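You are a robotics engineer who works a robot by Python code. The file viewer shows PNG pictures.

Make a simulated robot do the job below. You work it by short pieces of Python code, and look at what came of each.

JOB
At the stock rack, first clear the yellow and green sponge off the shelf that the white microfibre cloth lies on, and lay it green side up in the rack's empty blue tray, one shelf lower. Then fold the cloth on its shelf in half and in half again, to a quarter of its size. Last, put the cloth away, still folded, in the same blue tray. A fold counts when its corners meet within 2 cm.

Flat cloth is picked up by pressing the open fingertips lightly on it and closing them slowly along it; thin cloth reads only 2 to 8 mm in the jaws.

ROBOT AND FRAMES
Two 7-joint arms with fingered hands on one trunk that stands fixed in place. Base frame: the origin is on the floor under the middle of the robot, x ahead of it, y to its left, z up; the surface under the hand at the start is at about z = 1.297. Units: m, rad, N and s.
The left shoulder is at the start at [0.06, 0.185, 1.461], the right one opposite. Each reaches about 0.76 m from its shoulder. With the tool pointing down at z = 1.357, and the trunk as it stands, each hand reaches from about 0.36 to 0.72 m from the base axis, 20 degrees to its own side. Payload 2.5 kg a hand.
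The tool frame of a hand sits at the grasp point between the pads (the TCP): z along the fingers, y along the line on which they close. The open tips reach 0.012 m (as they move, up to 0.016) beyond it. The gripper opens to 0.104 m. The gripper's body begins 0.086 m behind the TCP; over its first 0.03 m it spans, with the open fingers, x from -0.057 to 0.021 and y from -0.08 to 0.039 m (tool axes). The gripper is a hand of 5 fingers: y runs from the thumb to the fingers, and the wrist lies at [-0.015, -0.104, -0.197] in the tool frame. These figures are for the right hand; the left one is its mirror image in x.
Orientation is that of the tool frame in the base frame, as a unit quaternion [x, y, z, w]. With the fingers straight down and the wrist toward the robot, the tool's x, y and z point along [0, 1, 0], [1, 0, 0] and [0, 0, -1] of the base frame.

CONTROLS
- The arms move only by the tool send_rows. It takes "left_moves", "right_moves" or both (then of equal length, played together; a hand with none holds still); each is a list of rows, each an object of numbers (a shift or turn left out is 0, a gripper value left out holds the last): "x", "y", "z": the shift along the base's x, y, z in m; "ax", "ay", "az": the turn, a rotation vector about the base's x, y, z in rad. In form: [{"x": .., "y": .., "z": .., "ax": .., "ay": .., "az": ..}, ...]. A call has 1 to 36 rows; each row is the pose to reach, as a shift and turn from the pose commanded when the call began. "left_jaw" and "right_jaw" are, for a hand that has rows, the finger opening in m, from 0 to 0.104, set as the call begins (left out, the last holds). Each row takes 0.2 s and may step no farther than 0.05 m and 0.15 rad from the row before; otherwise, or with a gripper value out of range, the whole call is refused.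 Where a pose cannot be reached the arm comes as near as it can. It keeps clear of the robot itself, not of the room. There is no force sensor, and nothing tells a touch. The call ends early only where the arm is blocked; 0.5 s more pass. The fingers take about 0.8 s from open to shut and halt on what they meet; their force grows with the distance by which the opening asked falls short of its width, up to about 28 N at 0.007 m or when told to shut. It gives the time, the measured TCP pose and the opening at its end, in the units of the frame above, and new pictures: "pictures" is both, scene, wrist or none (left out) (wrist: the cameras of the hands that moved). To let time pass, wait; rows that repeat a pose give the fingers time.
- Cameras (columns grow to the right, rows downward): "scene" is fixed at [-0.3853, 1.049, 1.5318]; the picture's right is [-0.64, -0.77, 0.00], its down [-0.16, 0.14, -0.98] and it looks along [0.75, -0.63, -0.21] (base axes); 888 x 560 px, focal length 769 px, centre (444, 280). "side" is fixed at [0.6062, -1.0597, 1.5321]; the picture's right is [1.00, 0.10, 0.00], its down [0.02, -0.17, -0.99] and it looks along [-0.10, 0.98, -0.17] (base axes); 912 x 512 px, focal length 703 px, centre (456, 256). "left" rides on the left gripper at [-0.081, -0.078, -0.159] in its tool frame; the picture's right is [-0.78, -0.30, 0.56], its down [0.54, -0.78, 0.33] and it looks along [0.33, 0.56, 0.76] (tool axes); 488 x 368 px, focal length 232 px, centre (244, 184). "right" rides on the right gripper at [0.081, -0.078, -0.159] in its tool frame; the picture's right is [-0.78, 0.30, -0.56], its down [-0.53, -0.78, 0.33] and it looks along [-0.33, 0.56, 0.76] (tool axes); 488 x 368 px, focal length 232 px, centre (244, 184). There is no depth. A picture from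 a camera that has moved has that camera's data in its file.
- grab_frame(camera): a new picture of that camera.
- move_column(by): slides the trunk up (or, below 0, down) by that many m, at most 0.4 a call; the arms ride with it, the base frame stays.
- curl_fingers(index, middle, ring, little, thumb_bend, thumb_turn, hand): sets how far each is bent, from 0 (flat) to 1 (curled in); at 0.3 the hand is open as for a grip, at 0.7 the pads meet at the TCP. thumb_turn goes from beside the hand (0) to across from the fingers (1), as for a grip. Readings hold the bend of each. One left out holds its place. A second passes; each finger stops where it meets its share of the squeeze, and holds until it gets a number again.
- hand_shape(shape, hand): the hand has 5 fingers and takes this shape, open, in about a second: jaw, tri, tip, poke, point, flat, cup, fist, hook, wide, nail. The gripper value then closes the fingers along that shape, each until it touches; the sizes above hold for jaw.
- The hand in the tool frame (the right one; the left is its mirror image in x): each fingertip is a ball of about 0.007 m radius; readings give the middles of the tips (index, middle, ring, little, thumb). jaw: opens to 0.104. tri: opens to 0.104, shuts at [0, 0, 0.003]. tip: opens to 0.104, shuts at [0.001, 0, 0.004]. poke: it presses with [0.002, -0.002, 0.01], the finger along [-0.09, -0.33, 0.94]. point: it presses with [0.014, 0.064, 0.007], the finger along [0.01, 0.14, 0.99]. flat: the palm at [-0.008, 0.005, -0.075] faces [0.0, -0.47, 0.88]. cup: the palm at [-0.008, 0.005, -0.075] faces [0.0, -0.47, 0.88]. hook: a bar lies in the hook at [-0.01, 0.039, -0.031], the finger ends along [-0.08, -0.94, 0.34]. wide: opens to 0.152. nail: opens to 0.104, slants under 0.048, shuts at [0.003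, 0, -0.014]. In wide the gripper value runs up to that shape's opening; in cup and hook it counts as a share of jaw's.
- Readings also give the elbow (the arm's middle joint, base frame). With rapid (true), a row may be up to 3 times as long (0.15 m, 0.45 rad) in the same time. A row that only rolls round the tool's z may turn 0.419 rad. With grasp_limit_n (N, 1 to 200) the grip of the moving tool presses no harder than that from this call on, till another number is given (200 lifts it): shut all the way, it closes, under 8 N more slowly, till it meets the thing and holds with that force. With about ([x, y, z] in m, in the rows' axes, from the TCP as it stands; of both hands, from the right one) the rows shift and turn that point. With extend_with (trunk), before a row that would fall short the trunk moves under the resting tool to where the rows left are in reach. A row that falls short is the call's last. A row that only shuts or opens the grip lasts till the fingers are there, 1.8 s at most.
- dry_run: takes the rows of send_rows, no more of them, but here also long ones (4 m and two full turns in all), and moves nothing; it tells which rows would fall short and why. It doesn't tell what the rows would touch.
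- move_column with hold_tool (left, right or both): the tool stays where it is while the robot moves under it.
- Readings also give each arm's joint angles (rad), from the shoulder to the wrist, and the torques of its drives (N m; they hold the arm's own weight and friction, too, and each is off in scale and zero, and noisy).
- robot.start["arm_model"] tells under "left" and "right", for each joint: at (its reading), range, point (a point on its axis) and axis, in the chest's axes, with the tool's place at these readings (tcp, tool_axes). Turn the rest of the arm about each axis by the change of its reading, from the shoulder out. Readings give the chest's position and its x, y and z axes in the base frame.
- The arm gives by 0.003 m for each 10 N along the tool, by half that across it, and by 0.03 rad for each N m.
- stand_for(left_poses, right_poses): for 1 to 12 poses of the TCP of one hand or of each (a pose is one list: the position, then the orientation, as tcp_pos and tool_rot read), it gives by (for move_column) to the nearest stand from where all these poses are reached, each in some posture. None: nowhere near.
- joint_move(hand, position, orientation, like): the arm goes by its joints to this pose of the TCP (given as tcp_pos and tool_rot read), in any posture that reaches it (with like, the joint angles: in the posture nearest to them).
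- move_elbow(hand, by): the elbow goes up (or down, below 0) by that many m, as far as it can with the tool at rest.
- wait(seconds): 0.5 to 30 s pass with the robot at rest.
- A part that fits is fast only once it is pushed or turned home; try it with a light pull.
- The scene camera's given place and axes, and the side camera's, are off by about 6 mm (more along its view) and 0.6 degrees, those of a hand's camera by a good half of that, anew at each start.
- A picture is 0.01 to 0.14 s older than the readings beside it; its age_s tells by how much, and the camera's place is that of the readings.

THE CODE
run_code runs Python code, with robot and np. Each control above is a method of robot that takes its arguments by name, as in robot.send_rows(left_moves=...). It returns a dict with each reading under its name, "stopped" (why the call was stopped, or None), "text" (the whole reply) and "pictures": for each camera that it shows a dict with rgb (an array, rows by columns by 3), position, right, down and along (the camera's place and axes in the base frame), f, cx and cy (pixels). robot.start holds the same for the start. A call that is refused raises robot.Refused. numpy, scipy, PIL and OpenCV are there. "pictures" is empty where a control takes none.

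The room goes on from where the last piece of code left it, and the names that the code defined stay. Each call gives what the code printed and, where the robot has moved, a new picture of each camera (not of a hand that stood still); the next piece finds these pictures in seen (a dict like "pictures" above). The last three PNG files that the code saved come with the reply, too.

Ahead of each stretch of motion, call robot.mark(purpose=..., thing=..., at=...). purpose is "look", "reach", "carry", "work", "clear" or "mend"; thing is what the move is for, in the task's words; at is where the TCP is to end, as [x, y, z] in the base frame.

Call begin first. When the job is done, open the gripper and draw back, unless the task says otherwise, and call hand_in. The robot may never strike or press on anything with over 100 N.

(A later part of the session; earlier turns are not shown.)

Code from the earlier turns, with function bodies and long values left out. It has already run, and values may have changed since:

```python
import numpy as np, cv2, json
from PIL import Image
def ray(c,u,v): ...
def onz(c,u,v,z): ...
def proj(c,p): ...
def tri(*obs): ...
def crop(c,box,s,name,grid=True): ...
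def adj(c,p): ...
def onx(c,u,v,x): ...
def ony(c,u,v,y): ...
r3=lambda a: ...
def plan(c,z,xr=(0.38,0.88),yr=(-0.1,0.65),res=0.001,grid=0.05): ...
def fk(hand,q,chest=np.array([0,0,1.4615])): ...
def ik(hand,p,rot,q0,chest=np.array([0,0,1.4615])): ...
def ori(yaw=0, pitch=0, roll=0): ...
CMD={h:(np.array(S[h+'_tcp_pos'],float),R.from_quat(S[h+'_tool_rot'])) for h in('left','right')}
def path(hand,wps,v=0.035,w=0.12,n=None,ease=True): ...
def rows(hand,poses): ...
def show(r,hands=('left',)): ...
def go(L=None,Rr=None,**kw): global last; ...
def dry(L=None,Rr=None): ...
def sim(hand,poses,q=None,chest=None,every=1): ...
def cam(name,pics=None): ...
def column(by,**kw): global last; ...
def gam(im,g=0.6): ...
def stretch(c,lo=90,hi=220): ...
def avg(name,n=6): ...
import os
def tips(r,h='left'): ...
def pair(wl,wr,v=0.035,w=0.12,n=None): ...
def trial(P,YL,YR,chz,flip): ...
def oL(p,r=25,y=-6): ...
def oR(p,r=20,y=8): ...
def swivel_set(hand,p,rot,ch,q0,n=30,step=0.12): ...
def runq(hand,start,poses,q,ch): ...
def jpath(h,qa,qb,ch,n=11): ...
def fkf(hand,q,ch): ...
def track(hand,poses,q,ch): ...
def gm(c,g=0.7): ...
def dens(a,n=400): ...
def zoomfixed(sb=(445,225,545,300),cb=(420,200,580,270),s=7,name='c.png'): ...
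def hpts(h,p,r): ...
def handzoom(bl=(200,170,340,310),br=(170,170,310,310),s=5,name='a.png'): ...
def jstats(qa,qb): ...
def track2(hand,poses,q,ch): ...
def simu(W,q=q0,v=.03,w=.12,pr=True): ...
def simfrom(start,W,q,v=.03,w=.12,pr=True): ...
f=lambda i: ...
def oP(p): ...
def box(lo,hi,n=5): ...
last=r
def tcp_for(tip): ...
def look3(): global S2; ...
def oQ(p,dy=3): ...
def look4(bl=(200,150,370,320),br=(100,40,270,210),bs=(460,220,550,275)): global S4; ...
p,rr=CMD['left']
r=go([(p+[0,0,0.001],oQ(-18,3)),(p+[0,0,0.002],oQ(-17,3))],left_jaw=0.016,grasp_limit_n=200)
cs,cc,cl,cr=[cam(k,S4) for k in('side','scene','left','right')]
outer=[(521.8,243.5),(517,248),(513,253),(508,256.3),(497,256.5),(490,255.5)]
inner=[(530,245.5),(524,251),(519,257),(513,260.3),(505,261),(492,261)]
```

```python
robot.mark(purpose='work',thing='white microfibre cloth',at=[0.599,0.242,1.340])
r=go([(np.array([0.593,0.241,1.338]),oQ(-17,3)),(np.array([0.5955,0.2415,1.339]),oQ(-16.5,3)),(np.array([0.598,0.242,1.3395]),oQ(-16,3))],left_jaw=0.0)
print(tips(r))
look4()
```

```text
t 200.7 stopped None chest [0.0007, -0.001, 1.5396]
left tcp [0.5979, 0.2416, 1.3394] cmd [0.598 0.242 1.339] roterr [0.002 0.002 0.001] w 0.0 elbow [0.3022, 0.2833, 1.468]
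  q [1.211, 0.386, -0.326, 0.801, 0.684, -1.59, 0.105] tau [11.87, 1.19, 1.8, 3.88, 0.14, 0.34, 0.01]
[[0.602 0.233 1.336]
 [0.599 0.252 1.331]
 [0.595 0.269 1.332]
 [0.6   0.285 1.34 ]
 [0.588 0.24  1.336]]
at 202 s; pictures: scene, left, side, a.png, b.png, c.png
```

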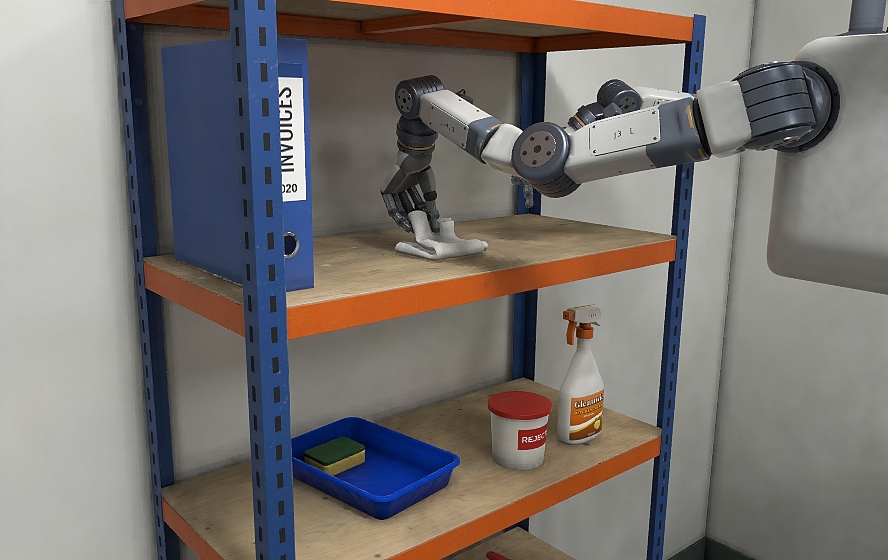

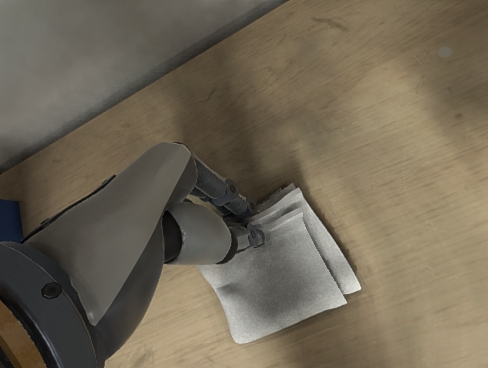

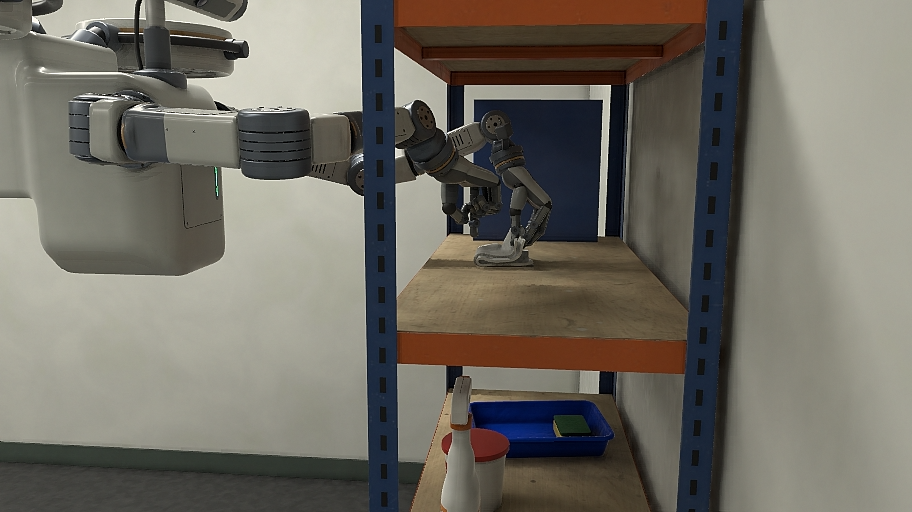

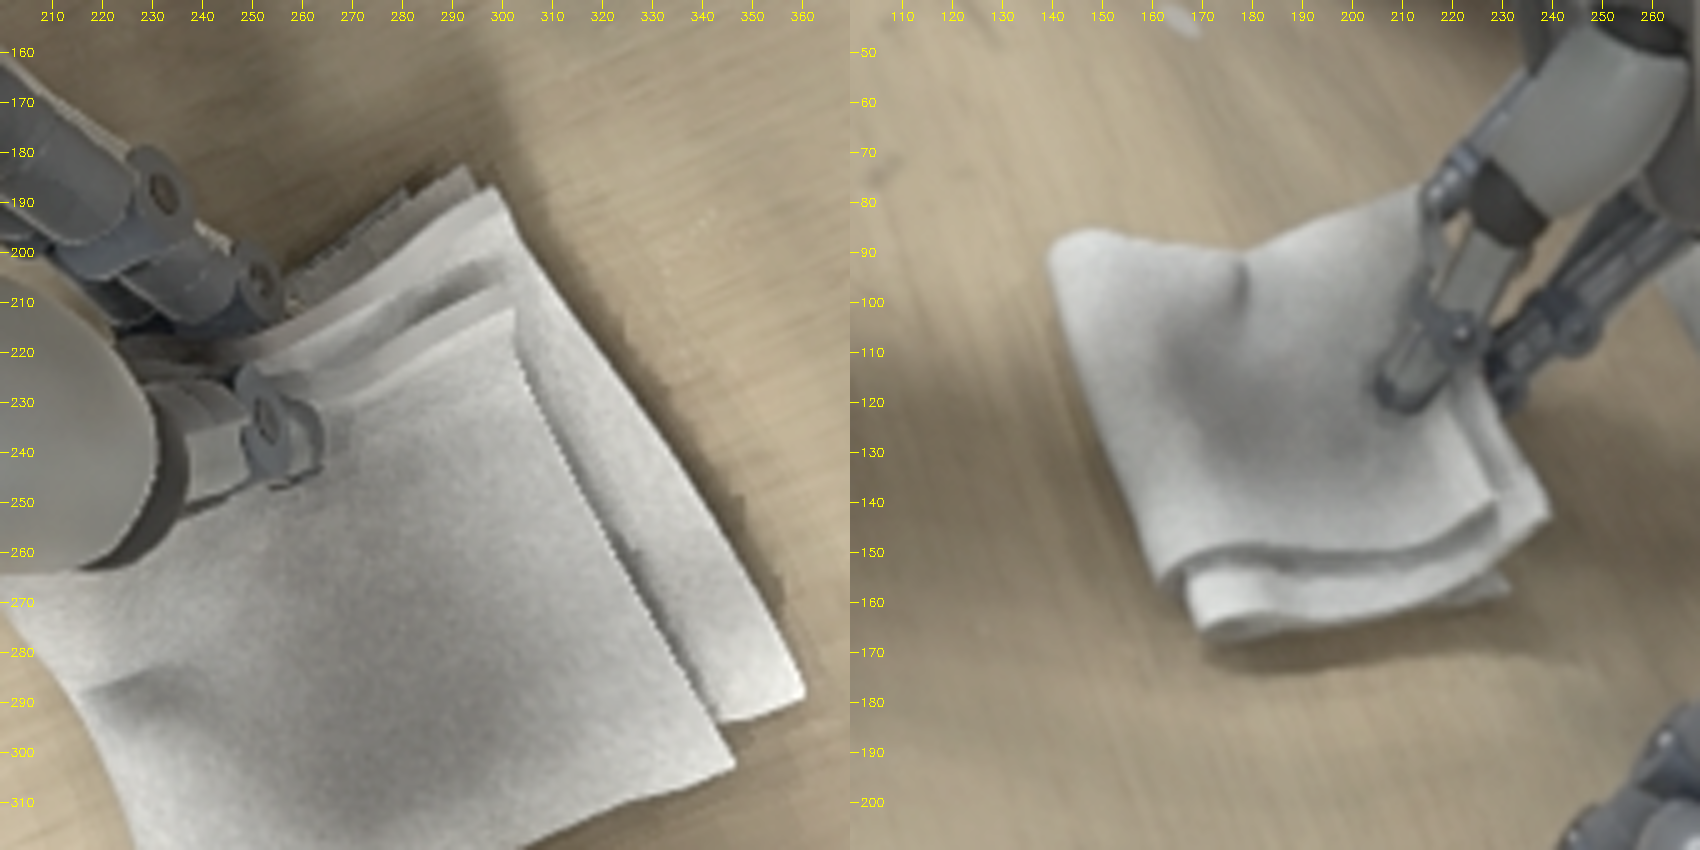

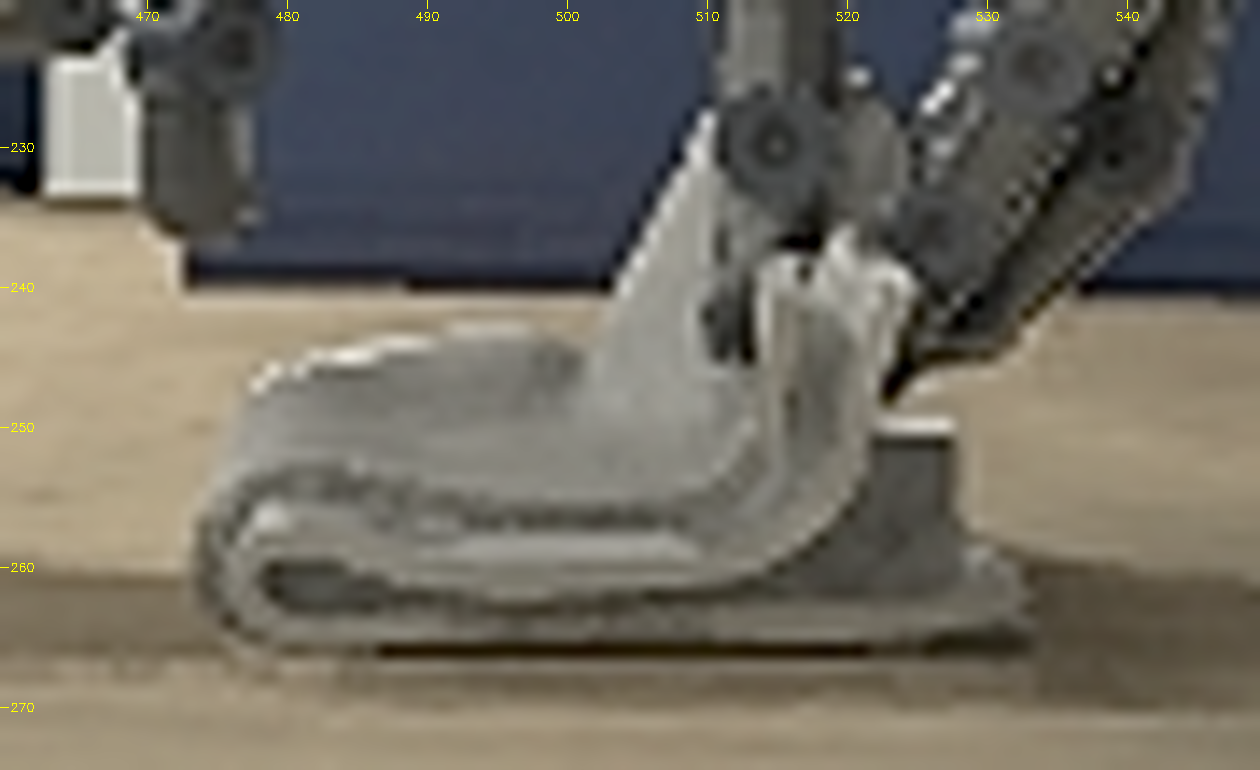

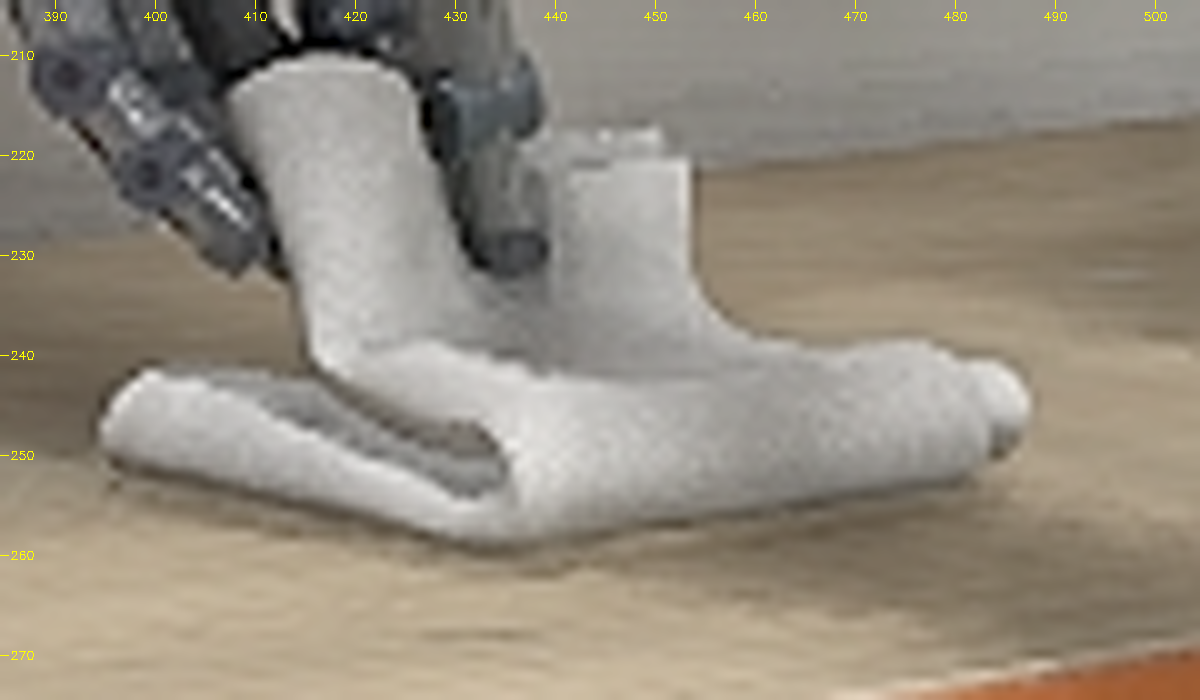

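```python
cs,cc,cl,cr=[cam(k,S4) for k in('side','scene','left','right')]
print('B1',tri((cs,515.3,239),(cc,453.5,220),(cl,302.3,208),(cr,228.3,139.5)))
print('B2',tri((cs,523.5,239.5),(cl,299.5,189.5),(cr,239,142.5)))
outer=[(515.3,239),(515,246),(514.5,251),(512,254.8),(507,256.6),(497,256.5),(490,255.5)]
inner=[(523.5,239.5),(521.5,245),(520.8,251),(518,256),(513,259.7),(505,261),(492,261)]
for nm,E_,y in(('outer',outer,0.197),('inner',inner,0.189)):
    Pp=np.array([ony(cs,u,v,y) for u,v in E_]);s=np.r_[0,np.cumsum(np.linalg.norm(np.diff(Pp,axis=0),axis=1))]
    print(nm,(Pp[:,0]+s)[-1])
```

```text
B1 (array([0.594, 0.195, 1.347]), [0.001, 0.0007, 0.0008, 0.0011])
B2 (array([0.608, 0.191, 1.348]), [0.0004, 0.0004, 0.0])
outer 0.619721398769013
inner 0.6341903970359615
at 202 s; pictures: none, as the robot has not moved
```

```python
robot.mark(purpose='clear',thing='white microfibre cloth',at=[0.53,0.243,1.365])
A=[(np.array([0.598,0.242,1.340]),oQ(-15,3)),(np.array([0.5985,0.242,1.3415]),oQ(-13,3)),(np.array([0.599,0.242,1.343]),oQ(-11,3)),(np.array([0.600,0.242,1.346]),oQ(-9.5,3))]
old=CMD['left'];CMD['left']=A[-1]
B=path('left',[((0.598,0.242,1.368),oQ(-8,3)),((0.572,0.243,1.375),ori(2,-8,-6)),((0.53,0.243,1.366),ori(2,-8,-3))],v=.022)
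CMD['left']=old
r=dry(A+B)
if 'would fall short' not in r['text']:
    r=go(A+B,left_jaw=0.09);print(tips(r))
    look4(bl=(170,110,360,300),bs=(460,225,550,275))
```

```text
every row is in reach
left fingertips at the last pose, as now bent (base frame): [[0.536, 0.235, 1.361], [0.533, 0.25, 1.359], [0.529, 0.271, 1.364], [0.532, 0.287, 1.375], [0.521, 0.24, 1.362]]
t 204.6 stopped None chest [0.0007, -0.0009, 1.5396]
left tcp [0.5294, 0.2424, 1.3658] cmd [0.53  0.243 1.366] roterr [-0.005 -0.    -0.001] w 0.0901 elbow [0.2606, 0.3188, 1.4107]
  q [0.916, 0.545, -0.291, 1.571, 0.658, -1.81, 0.33] tau [10.62, 1.82, 2.57, 2.45, -0.13, 0.54, -0.04]
[[0.581 0.238 1.356]
 [0.58  0.255 1.354]
 [0.581 0.272 1.357]
 [0.581 0.287 1.373]
 [0.477 0.24  1.371]]
Traceback (most recent call last):
  File "code107", line 10, in <module>
    look4(bl=(170,110,360,300),bs=(460,225,550,275))
    ~~~~~^^^^^^^^^^^^^^^^^^^^^^^^^^^^^^^^^^^^^^^^^^^
  File "code101", line 11, in look4
    Image.fromarray(np.hstack([i1,i2])).save('a.png')
                    ~~~~~~~~~^^^^^^^^^
ValueError: all the input array dimensions except for the concatenation axis must match exactly, but along dimension 0, the array at index 0 has size 950 and the array at index 1 has size 850
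at 205 s; pictures: scene, left, side
```

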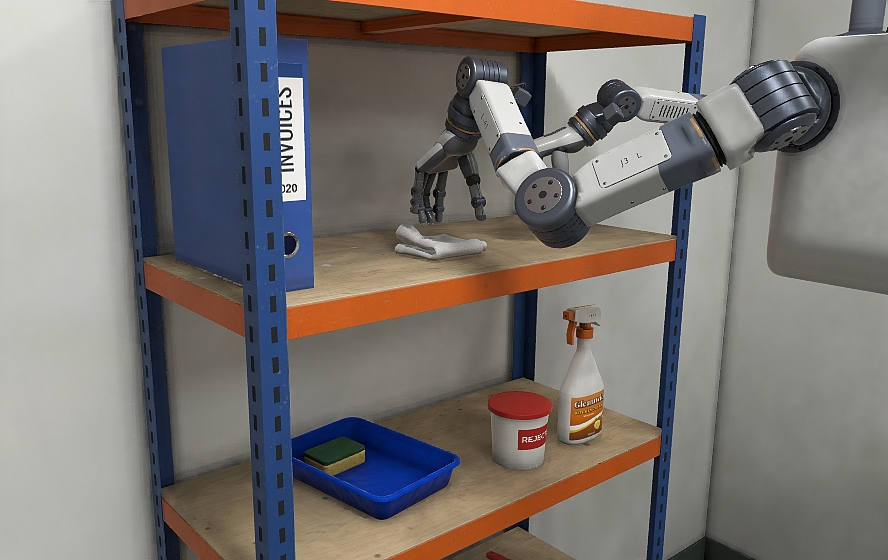

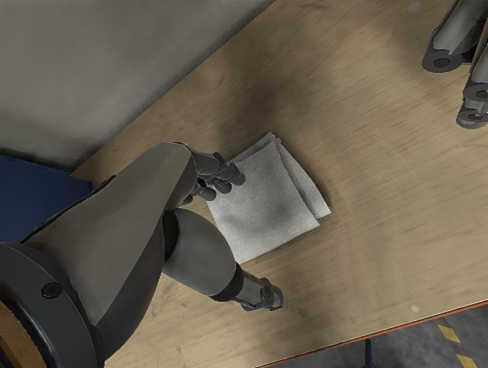

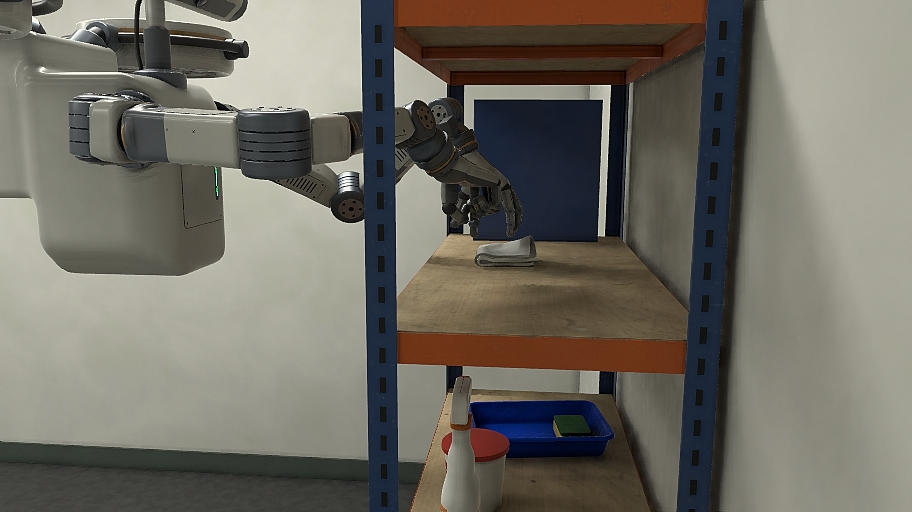

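```python
def hcat(ims,name):
    H=max(i.shape[0] for i in ims);Image.fromarray(np.hstack([np.pad(i,((0,H-i.shape[0]),(0,0),(0,0))) for i in ims])).save(name)
def cr_(c,box,s):
    crop(c,box,s,'t1.png');i=np.array(Image.open('t1.png'));os.remove('t1.png');return i
S4={k:avg(k,6) for k in('left','right','side','scene')}
hcat([cr_(gm(S4['left']),(245,115,305,175),13),cr_(gm(S4['right']),(195,125,255,185),13)],'a.png')
crop(gm(S4['side']),(468,230,548,272),16,'b.png')
crop(gm(S4['scene']),(385,215,495,268),11,'c.png')
```

```text
at 205 s; pictures: a.png, b.png, c.png
```

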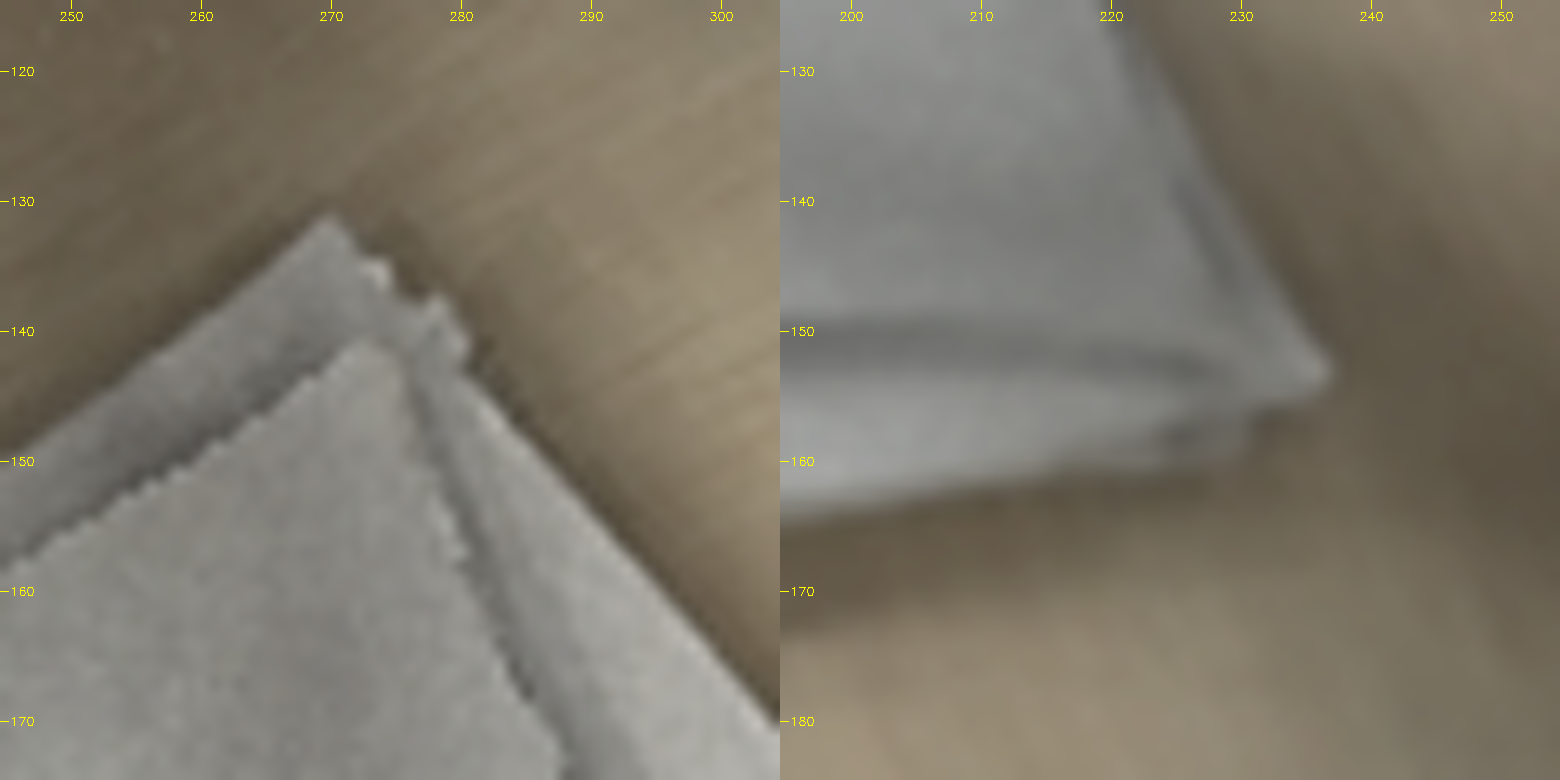

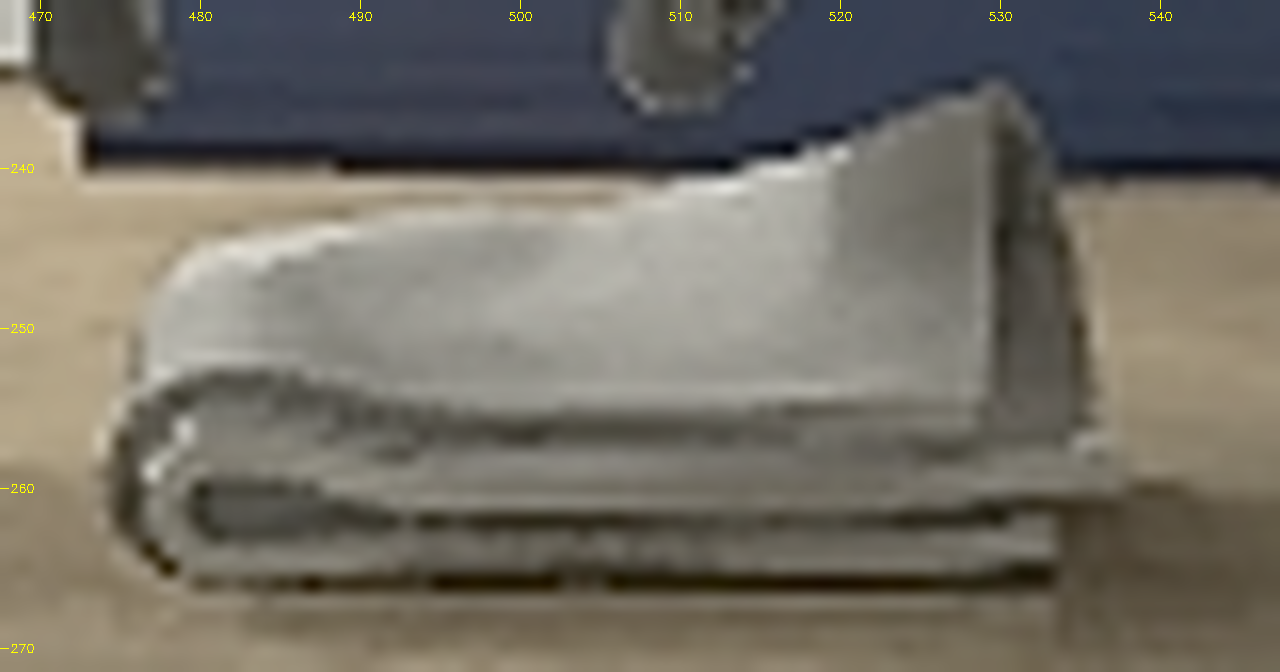

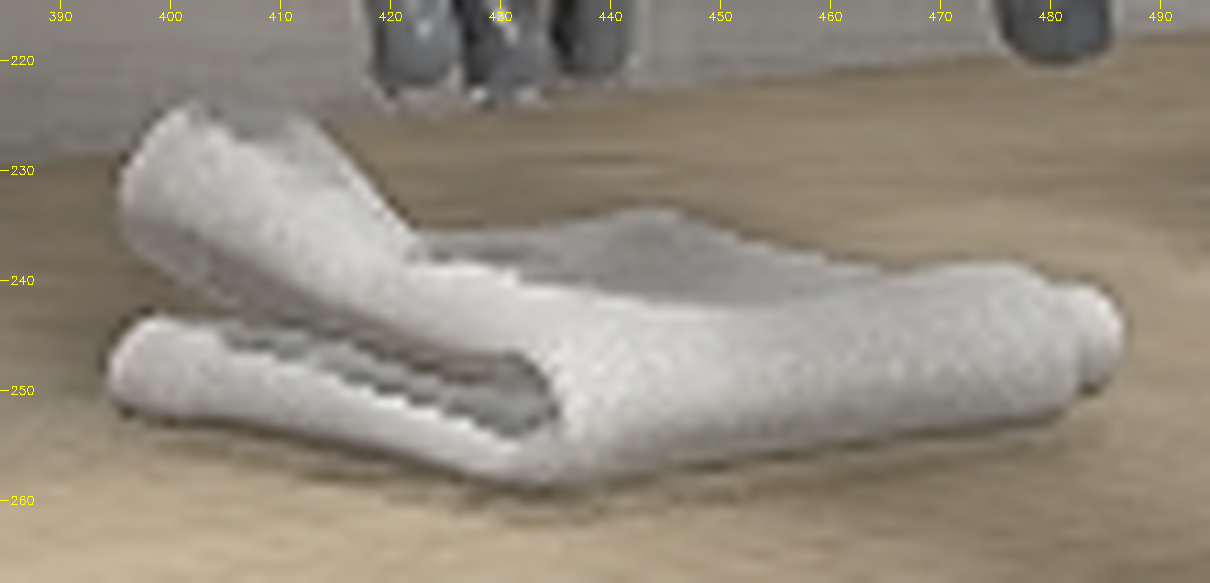

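```python
cs,cc,cl,cr=[cam(k,S4) for k in('side','scene','left','right')]
B1,e1=tri((cs,529,255.8),(cl,273,141.5),(cr,229.5,152.5))
B2,e2=tri((cs,537.7,259),(cl,270.3,132),(cr,236.5,154))
A2,e3=tri((cs,533.3,262.8),(cl,278.5,138),(cr,230.5,159))
A1=ony(cs,533.3,265.5,0.200)
C=dict(A1=A1,A2=A2,B2=B2,B1=B1);print(C,e1,e2,e3)
import itertools
for a,b in itertools.combinations(C,2):
    d=C[a]-C[b];print(a,b,'%.1f mm flat, %.1f mm in space'%(1e3*np.linalg.norm(d[:2]),1e3*np.linalg.norm(d)))
Image.fromarray(np.hstack([gam(plan(c,1.315,xr=(0.48,0.68),yr=(0.14,0.34),res=0.0004),.8) for c in(cl,cr)])).save('a.png')
```

```text
{'A1': array([0.628, 0.2  , 1.3  ]), 'A2': array([0.627, 0.193, 1.306]), 'B2': array([0.635, 0.197, 1.312]), 'B1': array([0.619, 0.198, 1.317])} [0.0009, 0.0012, 0.0012] [0.0002, 0.0013, 0.0013] [0.0007, 0.0013, 0.0006]
A1 A2 7.3 mm flat, 9.4 mm in space
A1 B2 8.0 mm flat, 15.2 mm in space
A1 B1 8.9 mm flat, 19.4 mm in space
A2 B2 9.3 mm flat, 11.6 mm in space
A2 B1 9.2 mm flat, 14.6 mm in space
B2 B1 16.0 mm flat, 16.6 mm in space
at 205 s; pictures: a.png
```

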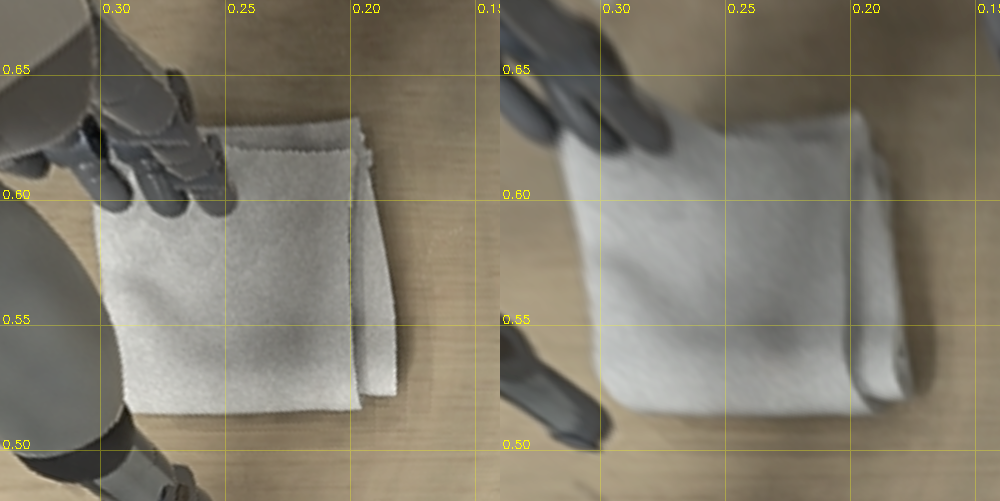

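```python
ch=np.array(last['chest position']);q0=np.array(last['left_joint angles'])
Mt=np.array([0.011,0.041,0.0045]);Th=np.array([0,-0.043,0.002])
def atM(M,p): return (np.array(M,float)-oP(p).apply(Mt),oP(p))
ym=0.243
Wd=[atM((0.574,ym,1.335),-4),atM((0.573,ym,1.319),-3)]
A=path('left',Wd,v=.012,w=.08)
old=CMD['left'];CMD['left']=A[-1]
xs=[0.567,0.555,0.541,0.527,0.513,0.500,0.488,0.477,0.467,0.458,0.450,0.444,0.440,0.438]
ps=[-3,-2.5,-2,-1,1,5,11,18,25,32,39,45,49,51]
B=[atM((x,ym,1.319),p) for x,p in zip(xs,ps)]
CMD['left']=old
Q,E,err=track2('left',A+B,q0,ch)
for l,a,b,c in zip(A+B,Q,E,err):
    print(l[0],'th',l[0]+l[1].apply(Th),a,b,'%.4f'%c,'ws %.3f'%np.linalg.norm(fkf('left',a,ch)[2][5]-[0.06,0.185,ch[2]]))
Rr=path('right',[((0.42,0.02,1.405),ori(49,4,0)),((0.31,-0.04,1.42),ori(50,-5,0))],n=12)
Rr=Rr+[Rr[-1]]*(len(A+B)-len(Rr))
r=dry(A+B,Rr)
```

```text
[0.531 0.241 1.363] th [0.488 0.24  1.367] [ 0.891  0.549 -0.272  1.579  0.674 -1.785  0.321] [0.254 0.32  1.408] 0.0002 ws 0.402
[0.532 0.238 1.357] th [0.489 0.238 1.36 ] [ 0.849  0.551 -0.231  1.583  0.711 -1.739  0.305] [0.248 0.322 1.401] 0.0000 ws 0.401
[0.533 0.235 1.349] th [0.49  0.237 1.351] [ 0.795  0.555 -0.18   1.585  0.758 -1.681  0.278] [0.24  0.323 1.391] 0.0000 ws 0.401
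[0.533 0.235 1.34 ] th [0.49  0.237 1.341] [ 0.748  0.557 -0.151  1.59   0.781 -1.636  0.257] [0.232 0.324 1.384] 0.0000 ws 0.400
[0.532 0.235 1.332] th [0.489 0.237 1.332] [ 0.719  0.558 -0.145  1.601  0.776 -1.611  0.253] [0.227 0.325 1.379] 0.0001 ws 0.398
[0.532 0.235 1.328] th [0.489 0.237 1.328] [ 0.704  0.558 -0.143  1.607  0.774 -1.598  0.25 ] [0.225 0.325 1.377] 0.0000 ws 0.397
[0.526 0.235 1.328] th [0.483 0.237 1.328] [ 0.683  0.566 -0.132  1.639  0.78  -1.608  0.261] [0.221 0.327 1.374] 0.0001 ws 0.391
[0.514 0.235 1.328] th [0.471 0.237 1.327] [ 0.633  0.583 -0.107  1.71   0.791 -1.617  0.28 ] [0.211 0.331 1.369] 0.0000 ws 0.378
[0.5   0.235 1.327] th [0.457 0.237 1.327] [ 0.576  0.601 -0.075  1.788  0.803 -1.627  0.301] [0.199 0.336 1.363] 0.0001 ws 0.363
[0.486 0.235 1.327] th [0.443 0.237 1.325] [ 0.509  0.618 -0.036  1.871  0.814 -1.626  0.319] [0.186 0.34  1.357] 0.0001 ws 0.347
[0.471 0.235 1.325] th [0.429 0.237 1.322] [ 0.42   0.632  0.016  1.964  0.82  -1.604  0.33 ] [0.168 0.344 1.349] 0.0000 ws 0.328
[0.458 0.235 1.322] th [0.416 0.237 1.316] [ 0.293  0.634  0.089  2.072  0.811 -1.538  0.323] [0.142 0.345 1.338] 0.0001 ws 0.305
[0.446 0.235 1.318] th [0.404 0.237 1.308] [ 0.127  0.609  0.182  2.182  0.785 -1.419  0.283] [0.108 0.342 1.324] 0.0001 ws 0.280
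[0.436 0.235 1.313] th [0.395 0.237 1.298] [-0.05   0.55   0.273  2.27   0.757 -1.258  0.206] [0.069 0.33  1.312] 0.0002 ws 0.260
[0.427 0.235 1.308] th [0.388 0.237 1.288] [-0.208  0.473  0.337  2.321  0.753 -1.07   0.096] [0.03  0.313 1.303] 0.0000 ws 0.248
[0.419 0.235 1.303] th [0.384 0.237 1.278] [-0.346  0.403  0.371  2.335  0.79  -0.858 -0.041] [-0.005  0.297  1.302] 0.0000 ws 0.245
[0.414 0.235 1.298] th [0.381 0.237 1.27 ] [-0.467  0.371  0.368  2.314  0.885 -0.616 -0.205] [-0.035  0.289  1.309] 0.0000 ws 0.250
[0.41  0.235 1.295] th [0.381 0.237 1.263] [-0.564  0.412  0.324  2.27   1.025 -0.369 -0.366] [-0.054  0.298  1.322] 0.0000 ws 0.260
[0.408 0.235 1.292] th [0.381 0.237 1.258] [-0.634  0.518  0.256  2.231  1.152 -0.142 -0.471] [-0.061  0.322  1.341] 0.0001 ws 0.269
[0.407 0.235 1.291] th [0.381 0.237 1.256] [-0.671  0.615  0.201  2.209  1.199  0.011 -0.489] [-0.06   0.343  1.357] 0.0000 ws 0.274
every row is in reach
left fingertips at the last pose, as now bent (base frame): [[0.441, 0.226, 1.33], [0.444, 0.243, 1.328], [0.446, 0.26, 1.329], [0.436, 0.278, 1.337], [0.376, 0.237, 1.248]]
right fingertips at the last pose, as now bent (base frame): [[0.308, -0.038, 1.417], [0.317, -0.046, 1.467], [0.328, -0.058, 1.475], [0.337, -0.067, 1.483], [0.306, -0.036, 1.461]]
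at 205 s; pictures: scene, side
```

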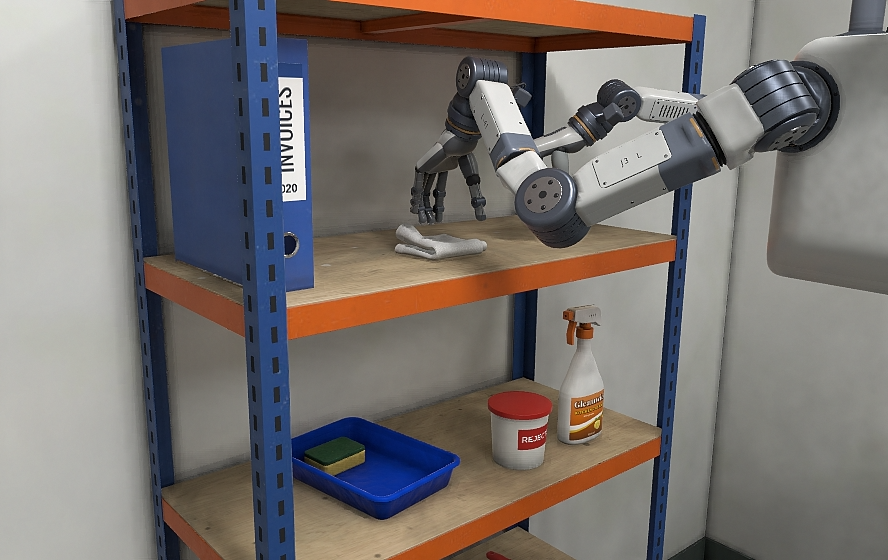

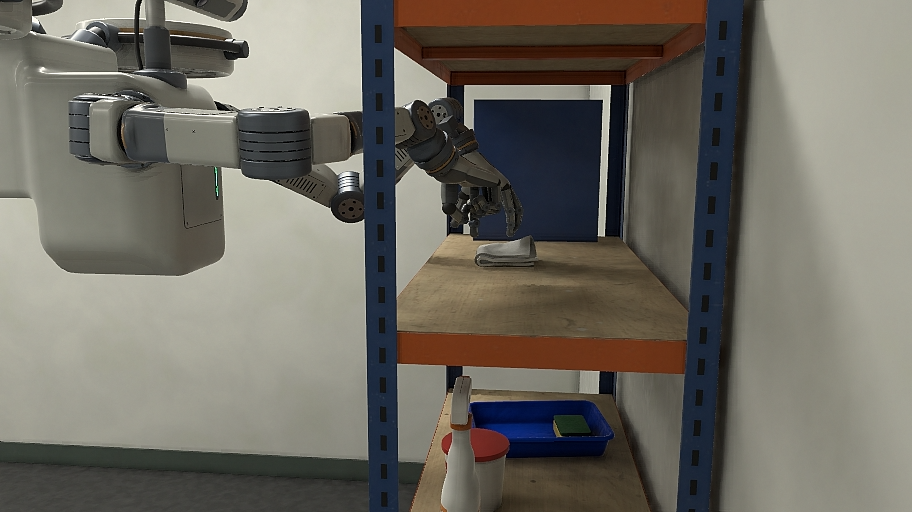

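```python
ps=[-3,-2.5,-2,-1,1,5,11,17,24,31,37,42,45.5,47]
B=[atM((x,ym,1.319),p) for x,p in zip(xs,ps)]
robot.mark(purpose='reach',thing='white microfibre cloth',at=list(np.round(A[-1][0],3)))
RrA=Rr[:len(A)];RrB=Rr[len(A):]
robot.mark(purpose='carry',thing='white microfibre cloth',at=[float(x) for x in np.round(B[-1][0],3)])
r=go(A+B,Rr,left_jaw=0.068);print(tips(r))
S5={k:avg(k,3) for k in('left','right','side','scene')}
hcat([cr_(gm(S5['left']),(190,120,390,320),4),cr_(gm(S5['right']),(200,0,340,140),6)],'a.png')
crop(gm(S5['side']),(395,220,485,285),13,'b.png')
crop(gm(S5['scene']),(440,215,570,300),9,'c.png')
```

```text
t 208.8 stopped None chest [0.0006, -0.0009, 1.5401]
left tcp [0.4049, 0.2346, 1.2934] cmd [0.405 0.235 1.293] roterr [ 0.002  0.    -0.001] w 0.0664 elbow [-0.0616, 0.3093, 1.3292]
  q [-0.613, 0.449, 0.3, 2.265, 1.068, -0.265, -0.41] tau [1.52, 3.2, 2.12, 3.96, 0.09, 0.71, 0.02]
right tcp [0.311, -0.0384, 1.4193] cmd [ 0.31 -0.04  1.42] roterr [-0.001  0.003  0.001] w 0.0 elbow [0.2507, -0.3741, 1.5734]
  q [1.73, 0.831, -1.321, 2.381, 1.55, -1.318, 0.731] tau [7.02, -0.35, 2.93, -1.09, -0.52, 0.56, 0.0]
[[0.434 0.225 1.321]
 [0.438 0.243 1.32 ]
 [0.438 0.259 1.319]
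 [0.433 0.277 1.328]
 [0.379 0.237 1.261]]
at 209 s; pictures: scene, right, left, side, a.png, b.png, c.png
```

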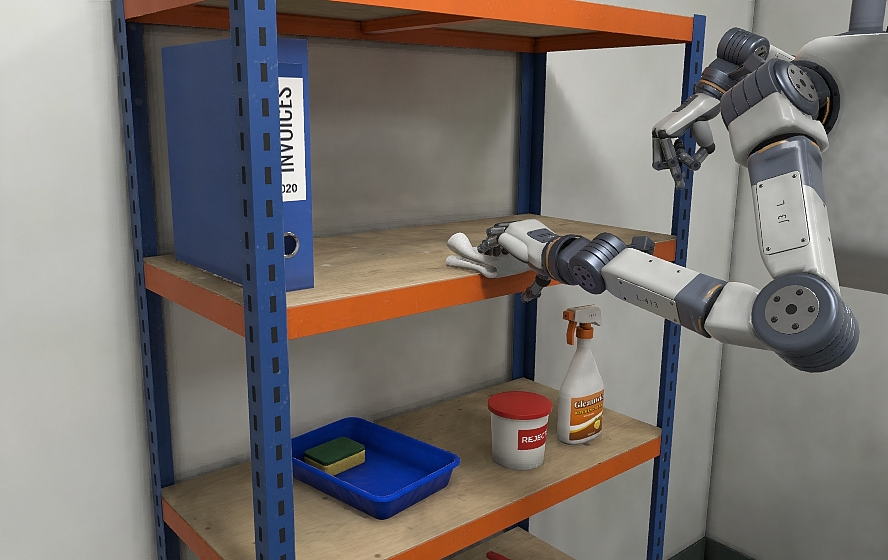

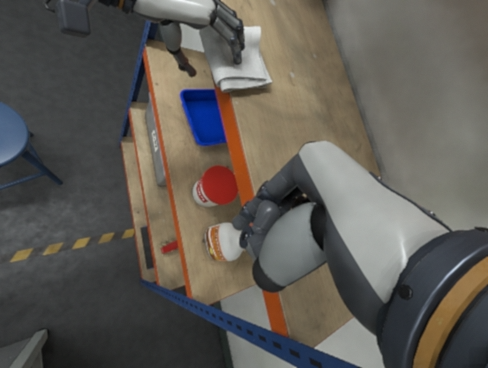

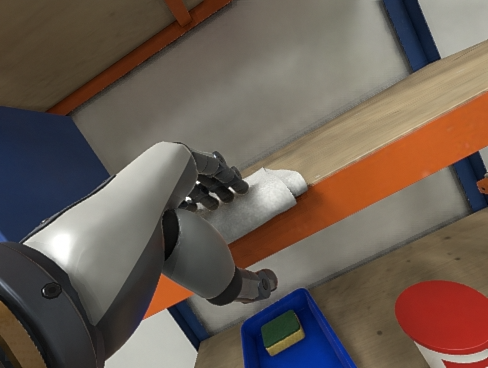

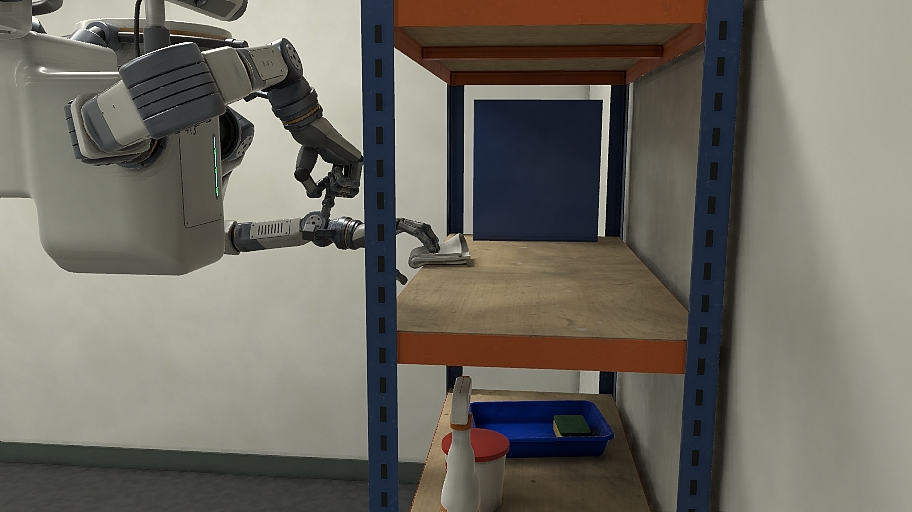

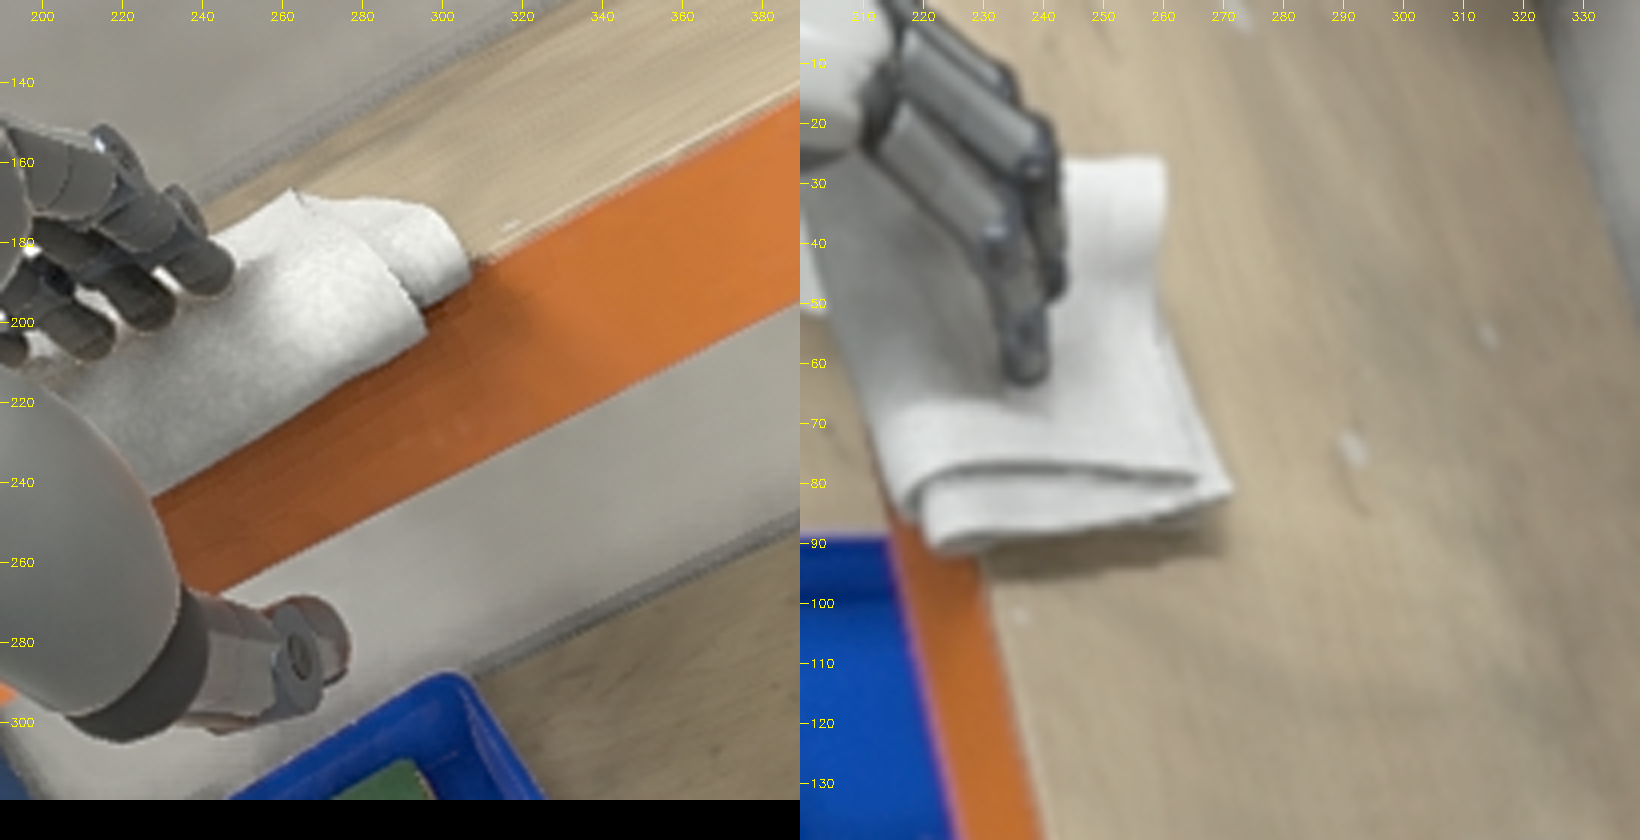

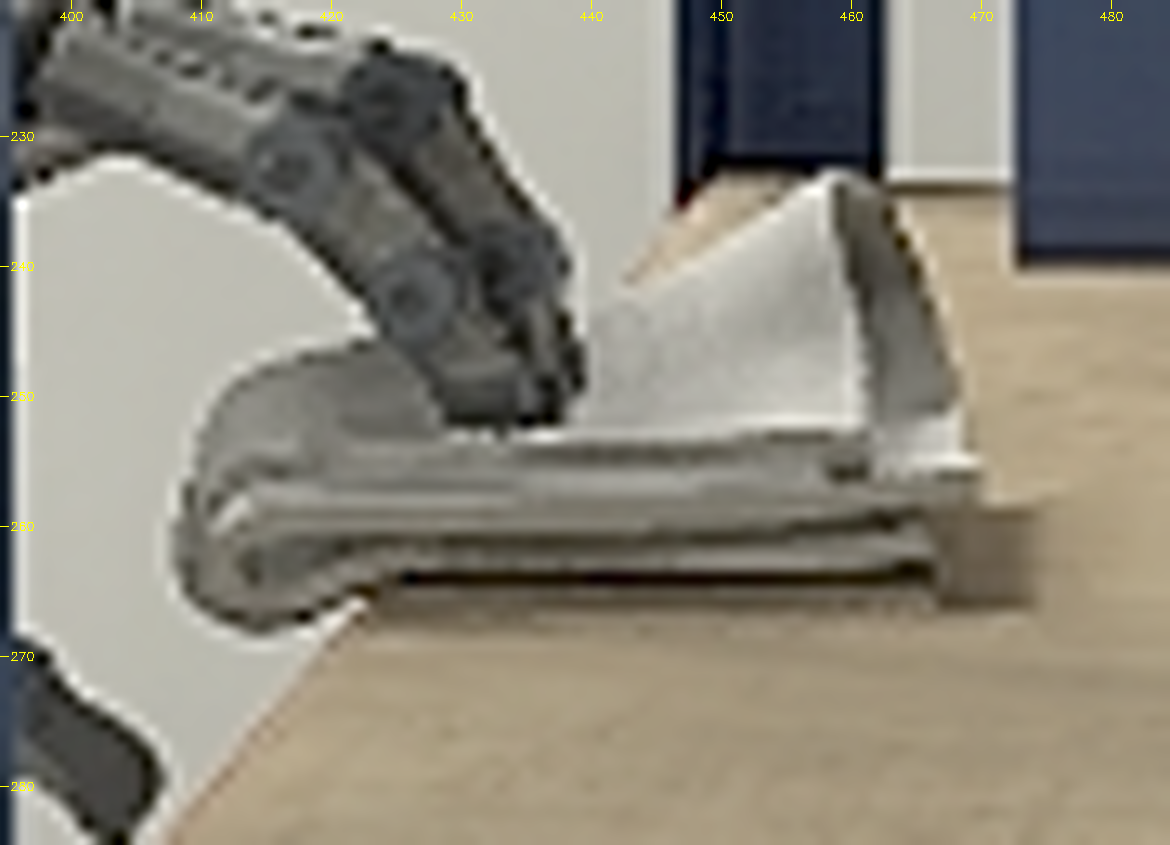

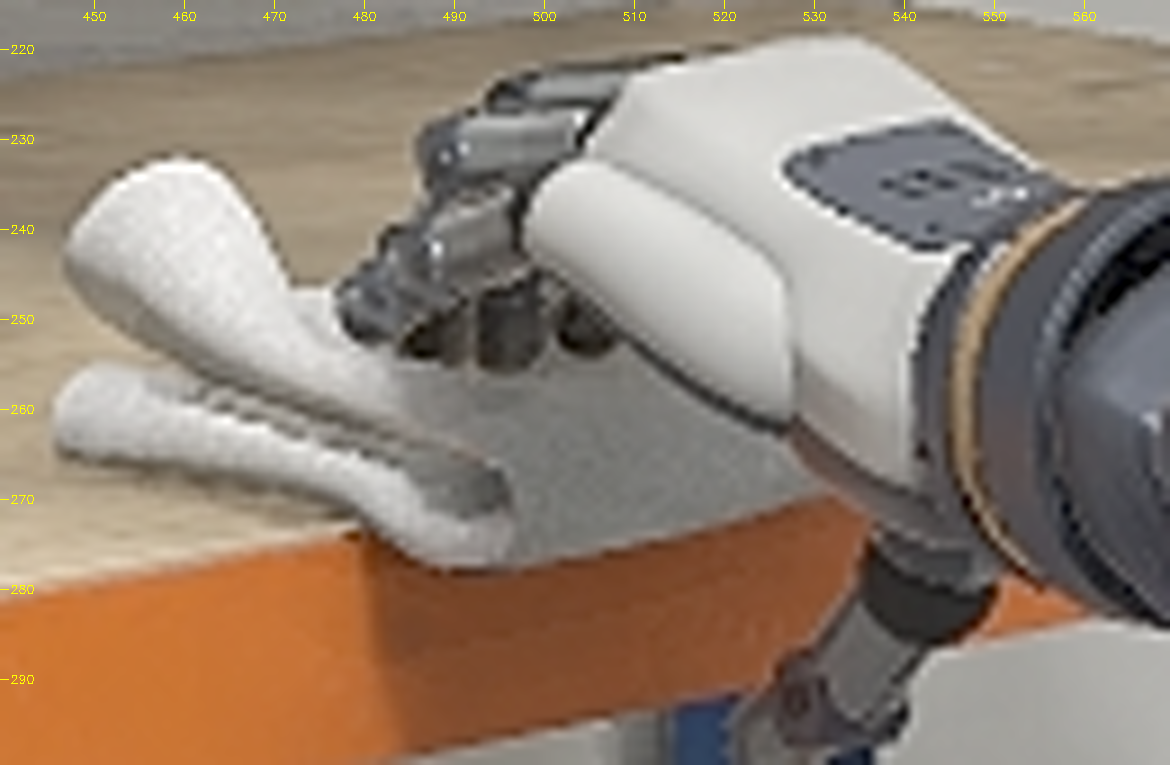

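```python
robot.mark(purpose='reach',thing='white microfibre cloth',at=[0.435,0.237,1.328])
O47=oP(47);pT=CMD['left'][0].copy();print(pT)
A=[(pT+[-0.004,0,0],O47),(pT+[-0.009,0,0],O47),(pT+[-0.0095,0,0.002],O47),(pT+[-0.008,0,0.007],O47),(pT+[0.002,0.001,0.0095],O47),(pT+[0.015,0.002,0.010],O47),(pT+[0.026,0.002,0.012],O47),(pT+[0.0295,0.002,0.019],O47),(pT+[0.030,0.002,0.028],O47),(pT+[0.030,0.002,0.034],O47)]
for p,_ in A: print(p,'thumb',p+O47.apply(last['left_fingertips'][4]))
r=dry(A)
if 'would fall short' not in r['text']:
    r=go(A);print(tips(r))
    S5={k:avg(k,3) for k in('left','right','side','scene')}
    hcat([cr_(gm(S5['left']),(190,120,390,320),4),cr_(gm(S5['right']),(190,0,330,140),6)],'a.png')
    crop(gm(S5['side']),(395,210,485,275),13,'b.png')
    crop(gm(S5['scene']),(440,205,570,290),9,'c.png')
```

```text
[0.405 0.235 1.293]
[0.401 0.235 1.293] thumb [0.374 0.238 1.261]
[0.396 0.235 1.293] thumb [0.369 0.238 1.261]
[0.395 0.235 1.295] thumb [0.369 0.238 1.263]
[0.397 0.235 1.3  ] thumb [0.37  0.238 1.268]
[0.407 0.236 1.303] thumb [0.38  0.239 1.27 ]
[0.42  0.237 1.303] thumb [0.393 0.24  1.271]
[0.431 0.237 1.305] thumb [0.404 0.24  1.273]
[0.434 0.237 1.312] thumb [0.408 0.24  1.28 ]
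[0.435 0.237 1.321] thumb [0.408 0.24  1.289]
[0.435 0.237 1.327] thumb [0.408 0.24  1.295]
every row is in reach
left fingertips at the last pose, as now bent (base frame): [[0.464, 0.229, 1.355], [0.468, 0.245, 1.353], [0.468, 0.262, 1.354], [0.463, 0.28, 1.362], [0.409, 0.239, 1.295]]
t 211.1 stopped None chest [0.0007, -0.0011, 1.54]
left tcp [0.4351, 0.2378, 1.3274] cmd [0.435 0.237 1.327] roterr [-0.002 -0.002  0.   ] w 0.0708 elbow [-0.0237, 0.2962, 1.3071]
  q [-0.419, 0.403, 0.342, 2.279, 0.939, -0.485, -0.26] tau [2.81, 2.95, 2.29, 4.12, 0.11, 0.98, 0.03]
[[0.464 0.229 1.355]
 [0.468 0.246 1.354]
 [0.469 0.263 1.355]
 [0.463 0.281 1.362]
 [0.408 0.239 1.295]]
at 211 s; pictures: scene, left, side, a.png, b.png, c.png
```

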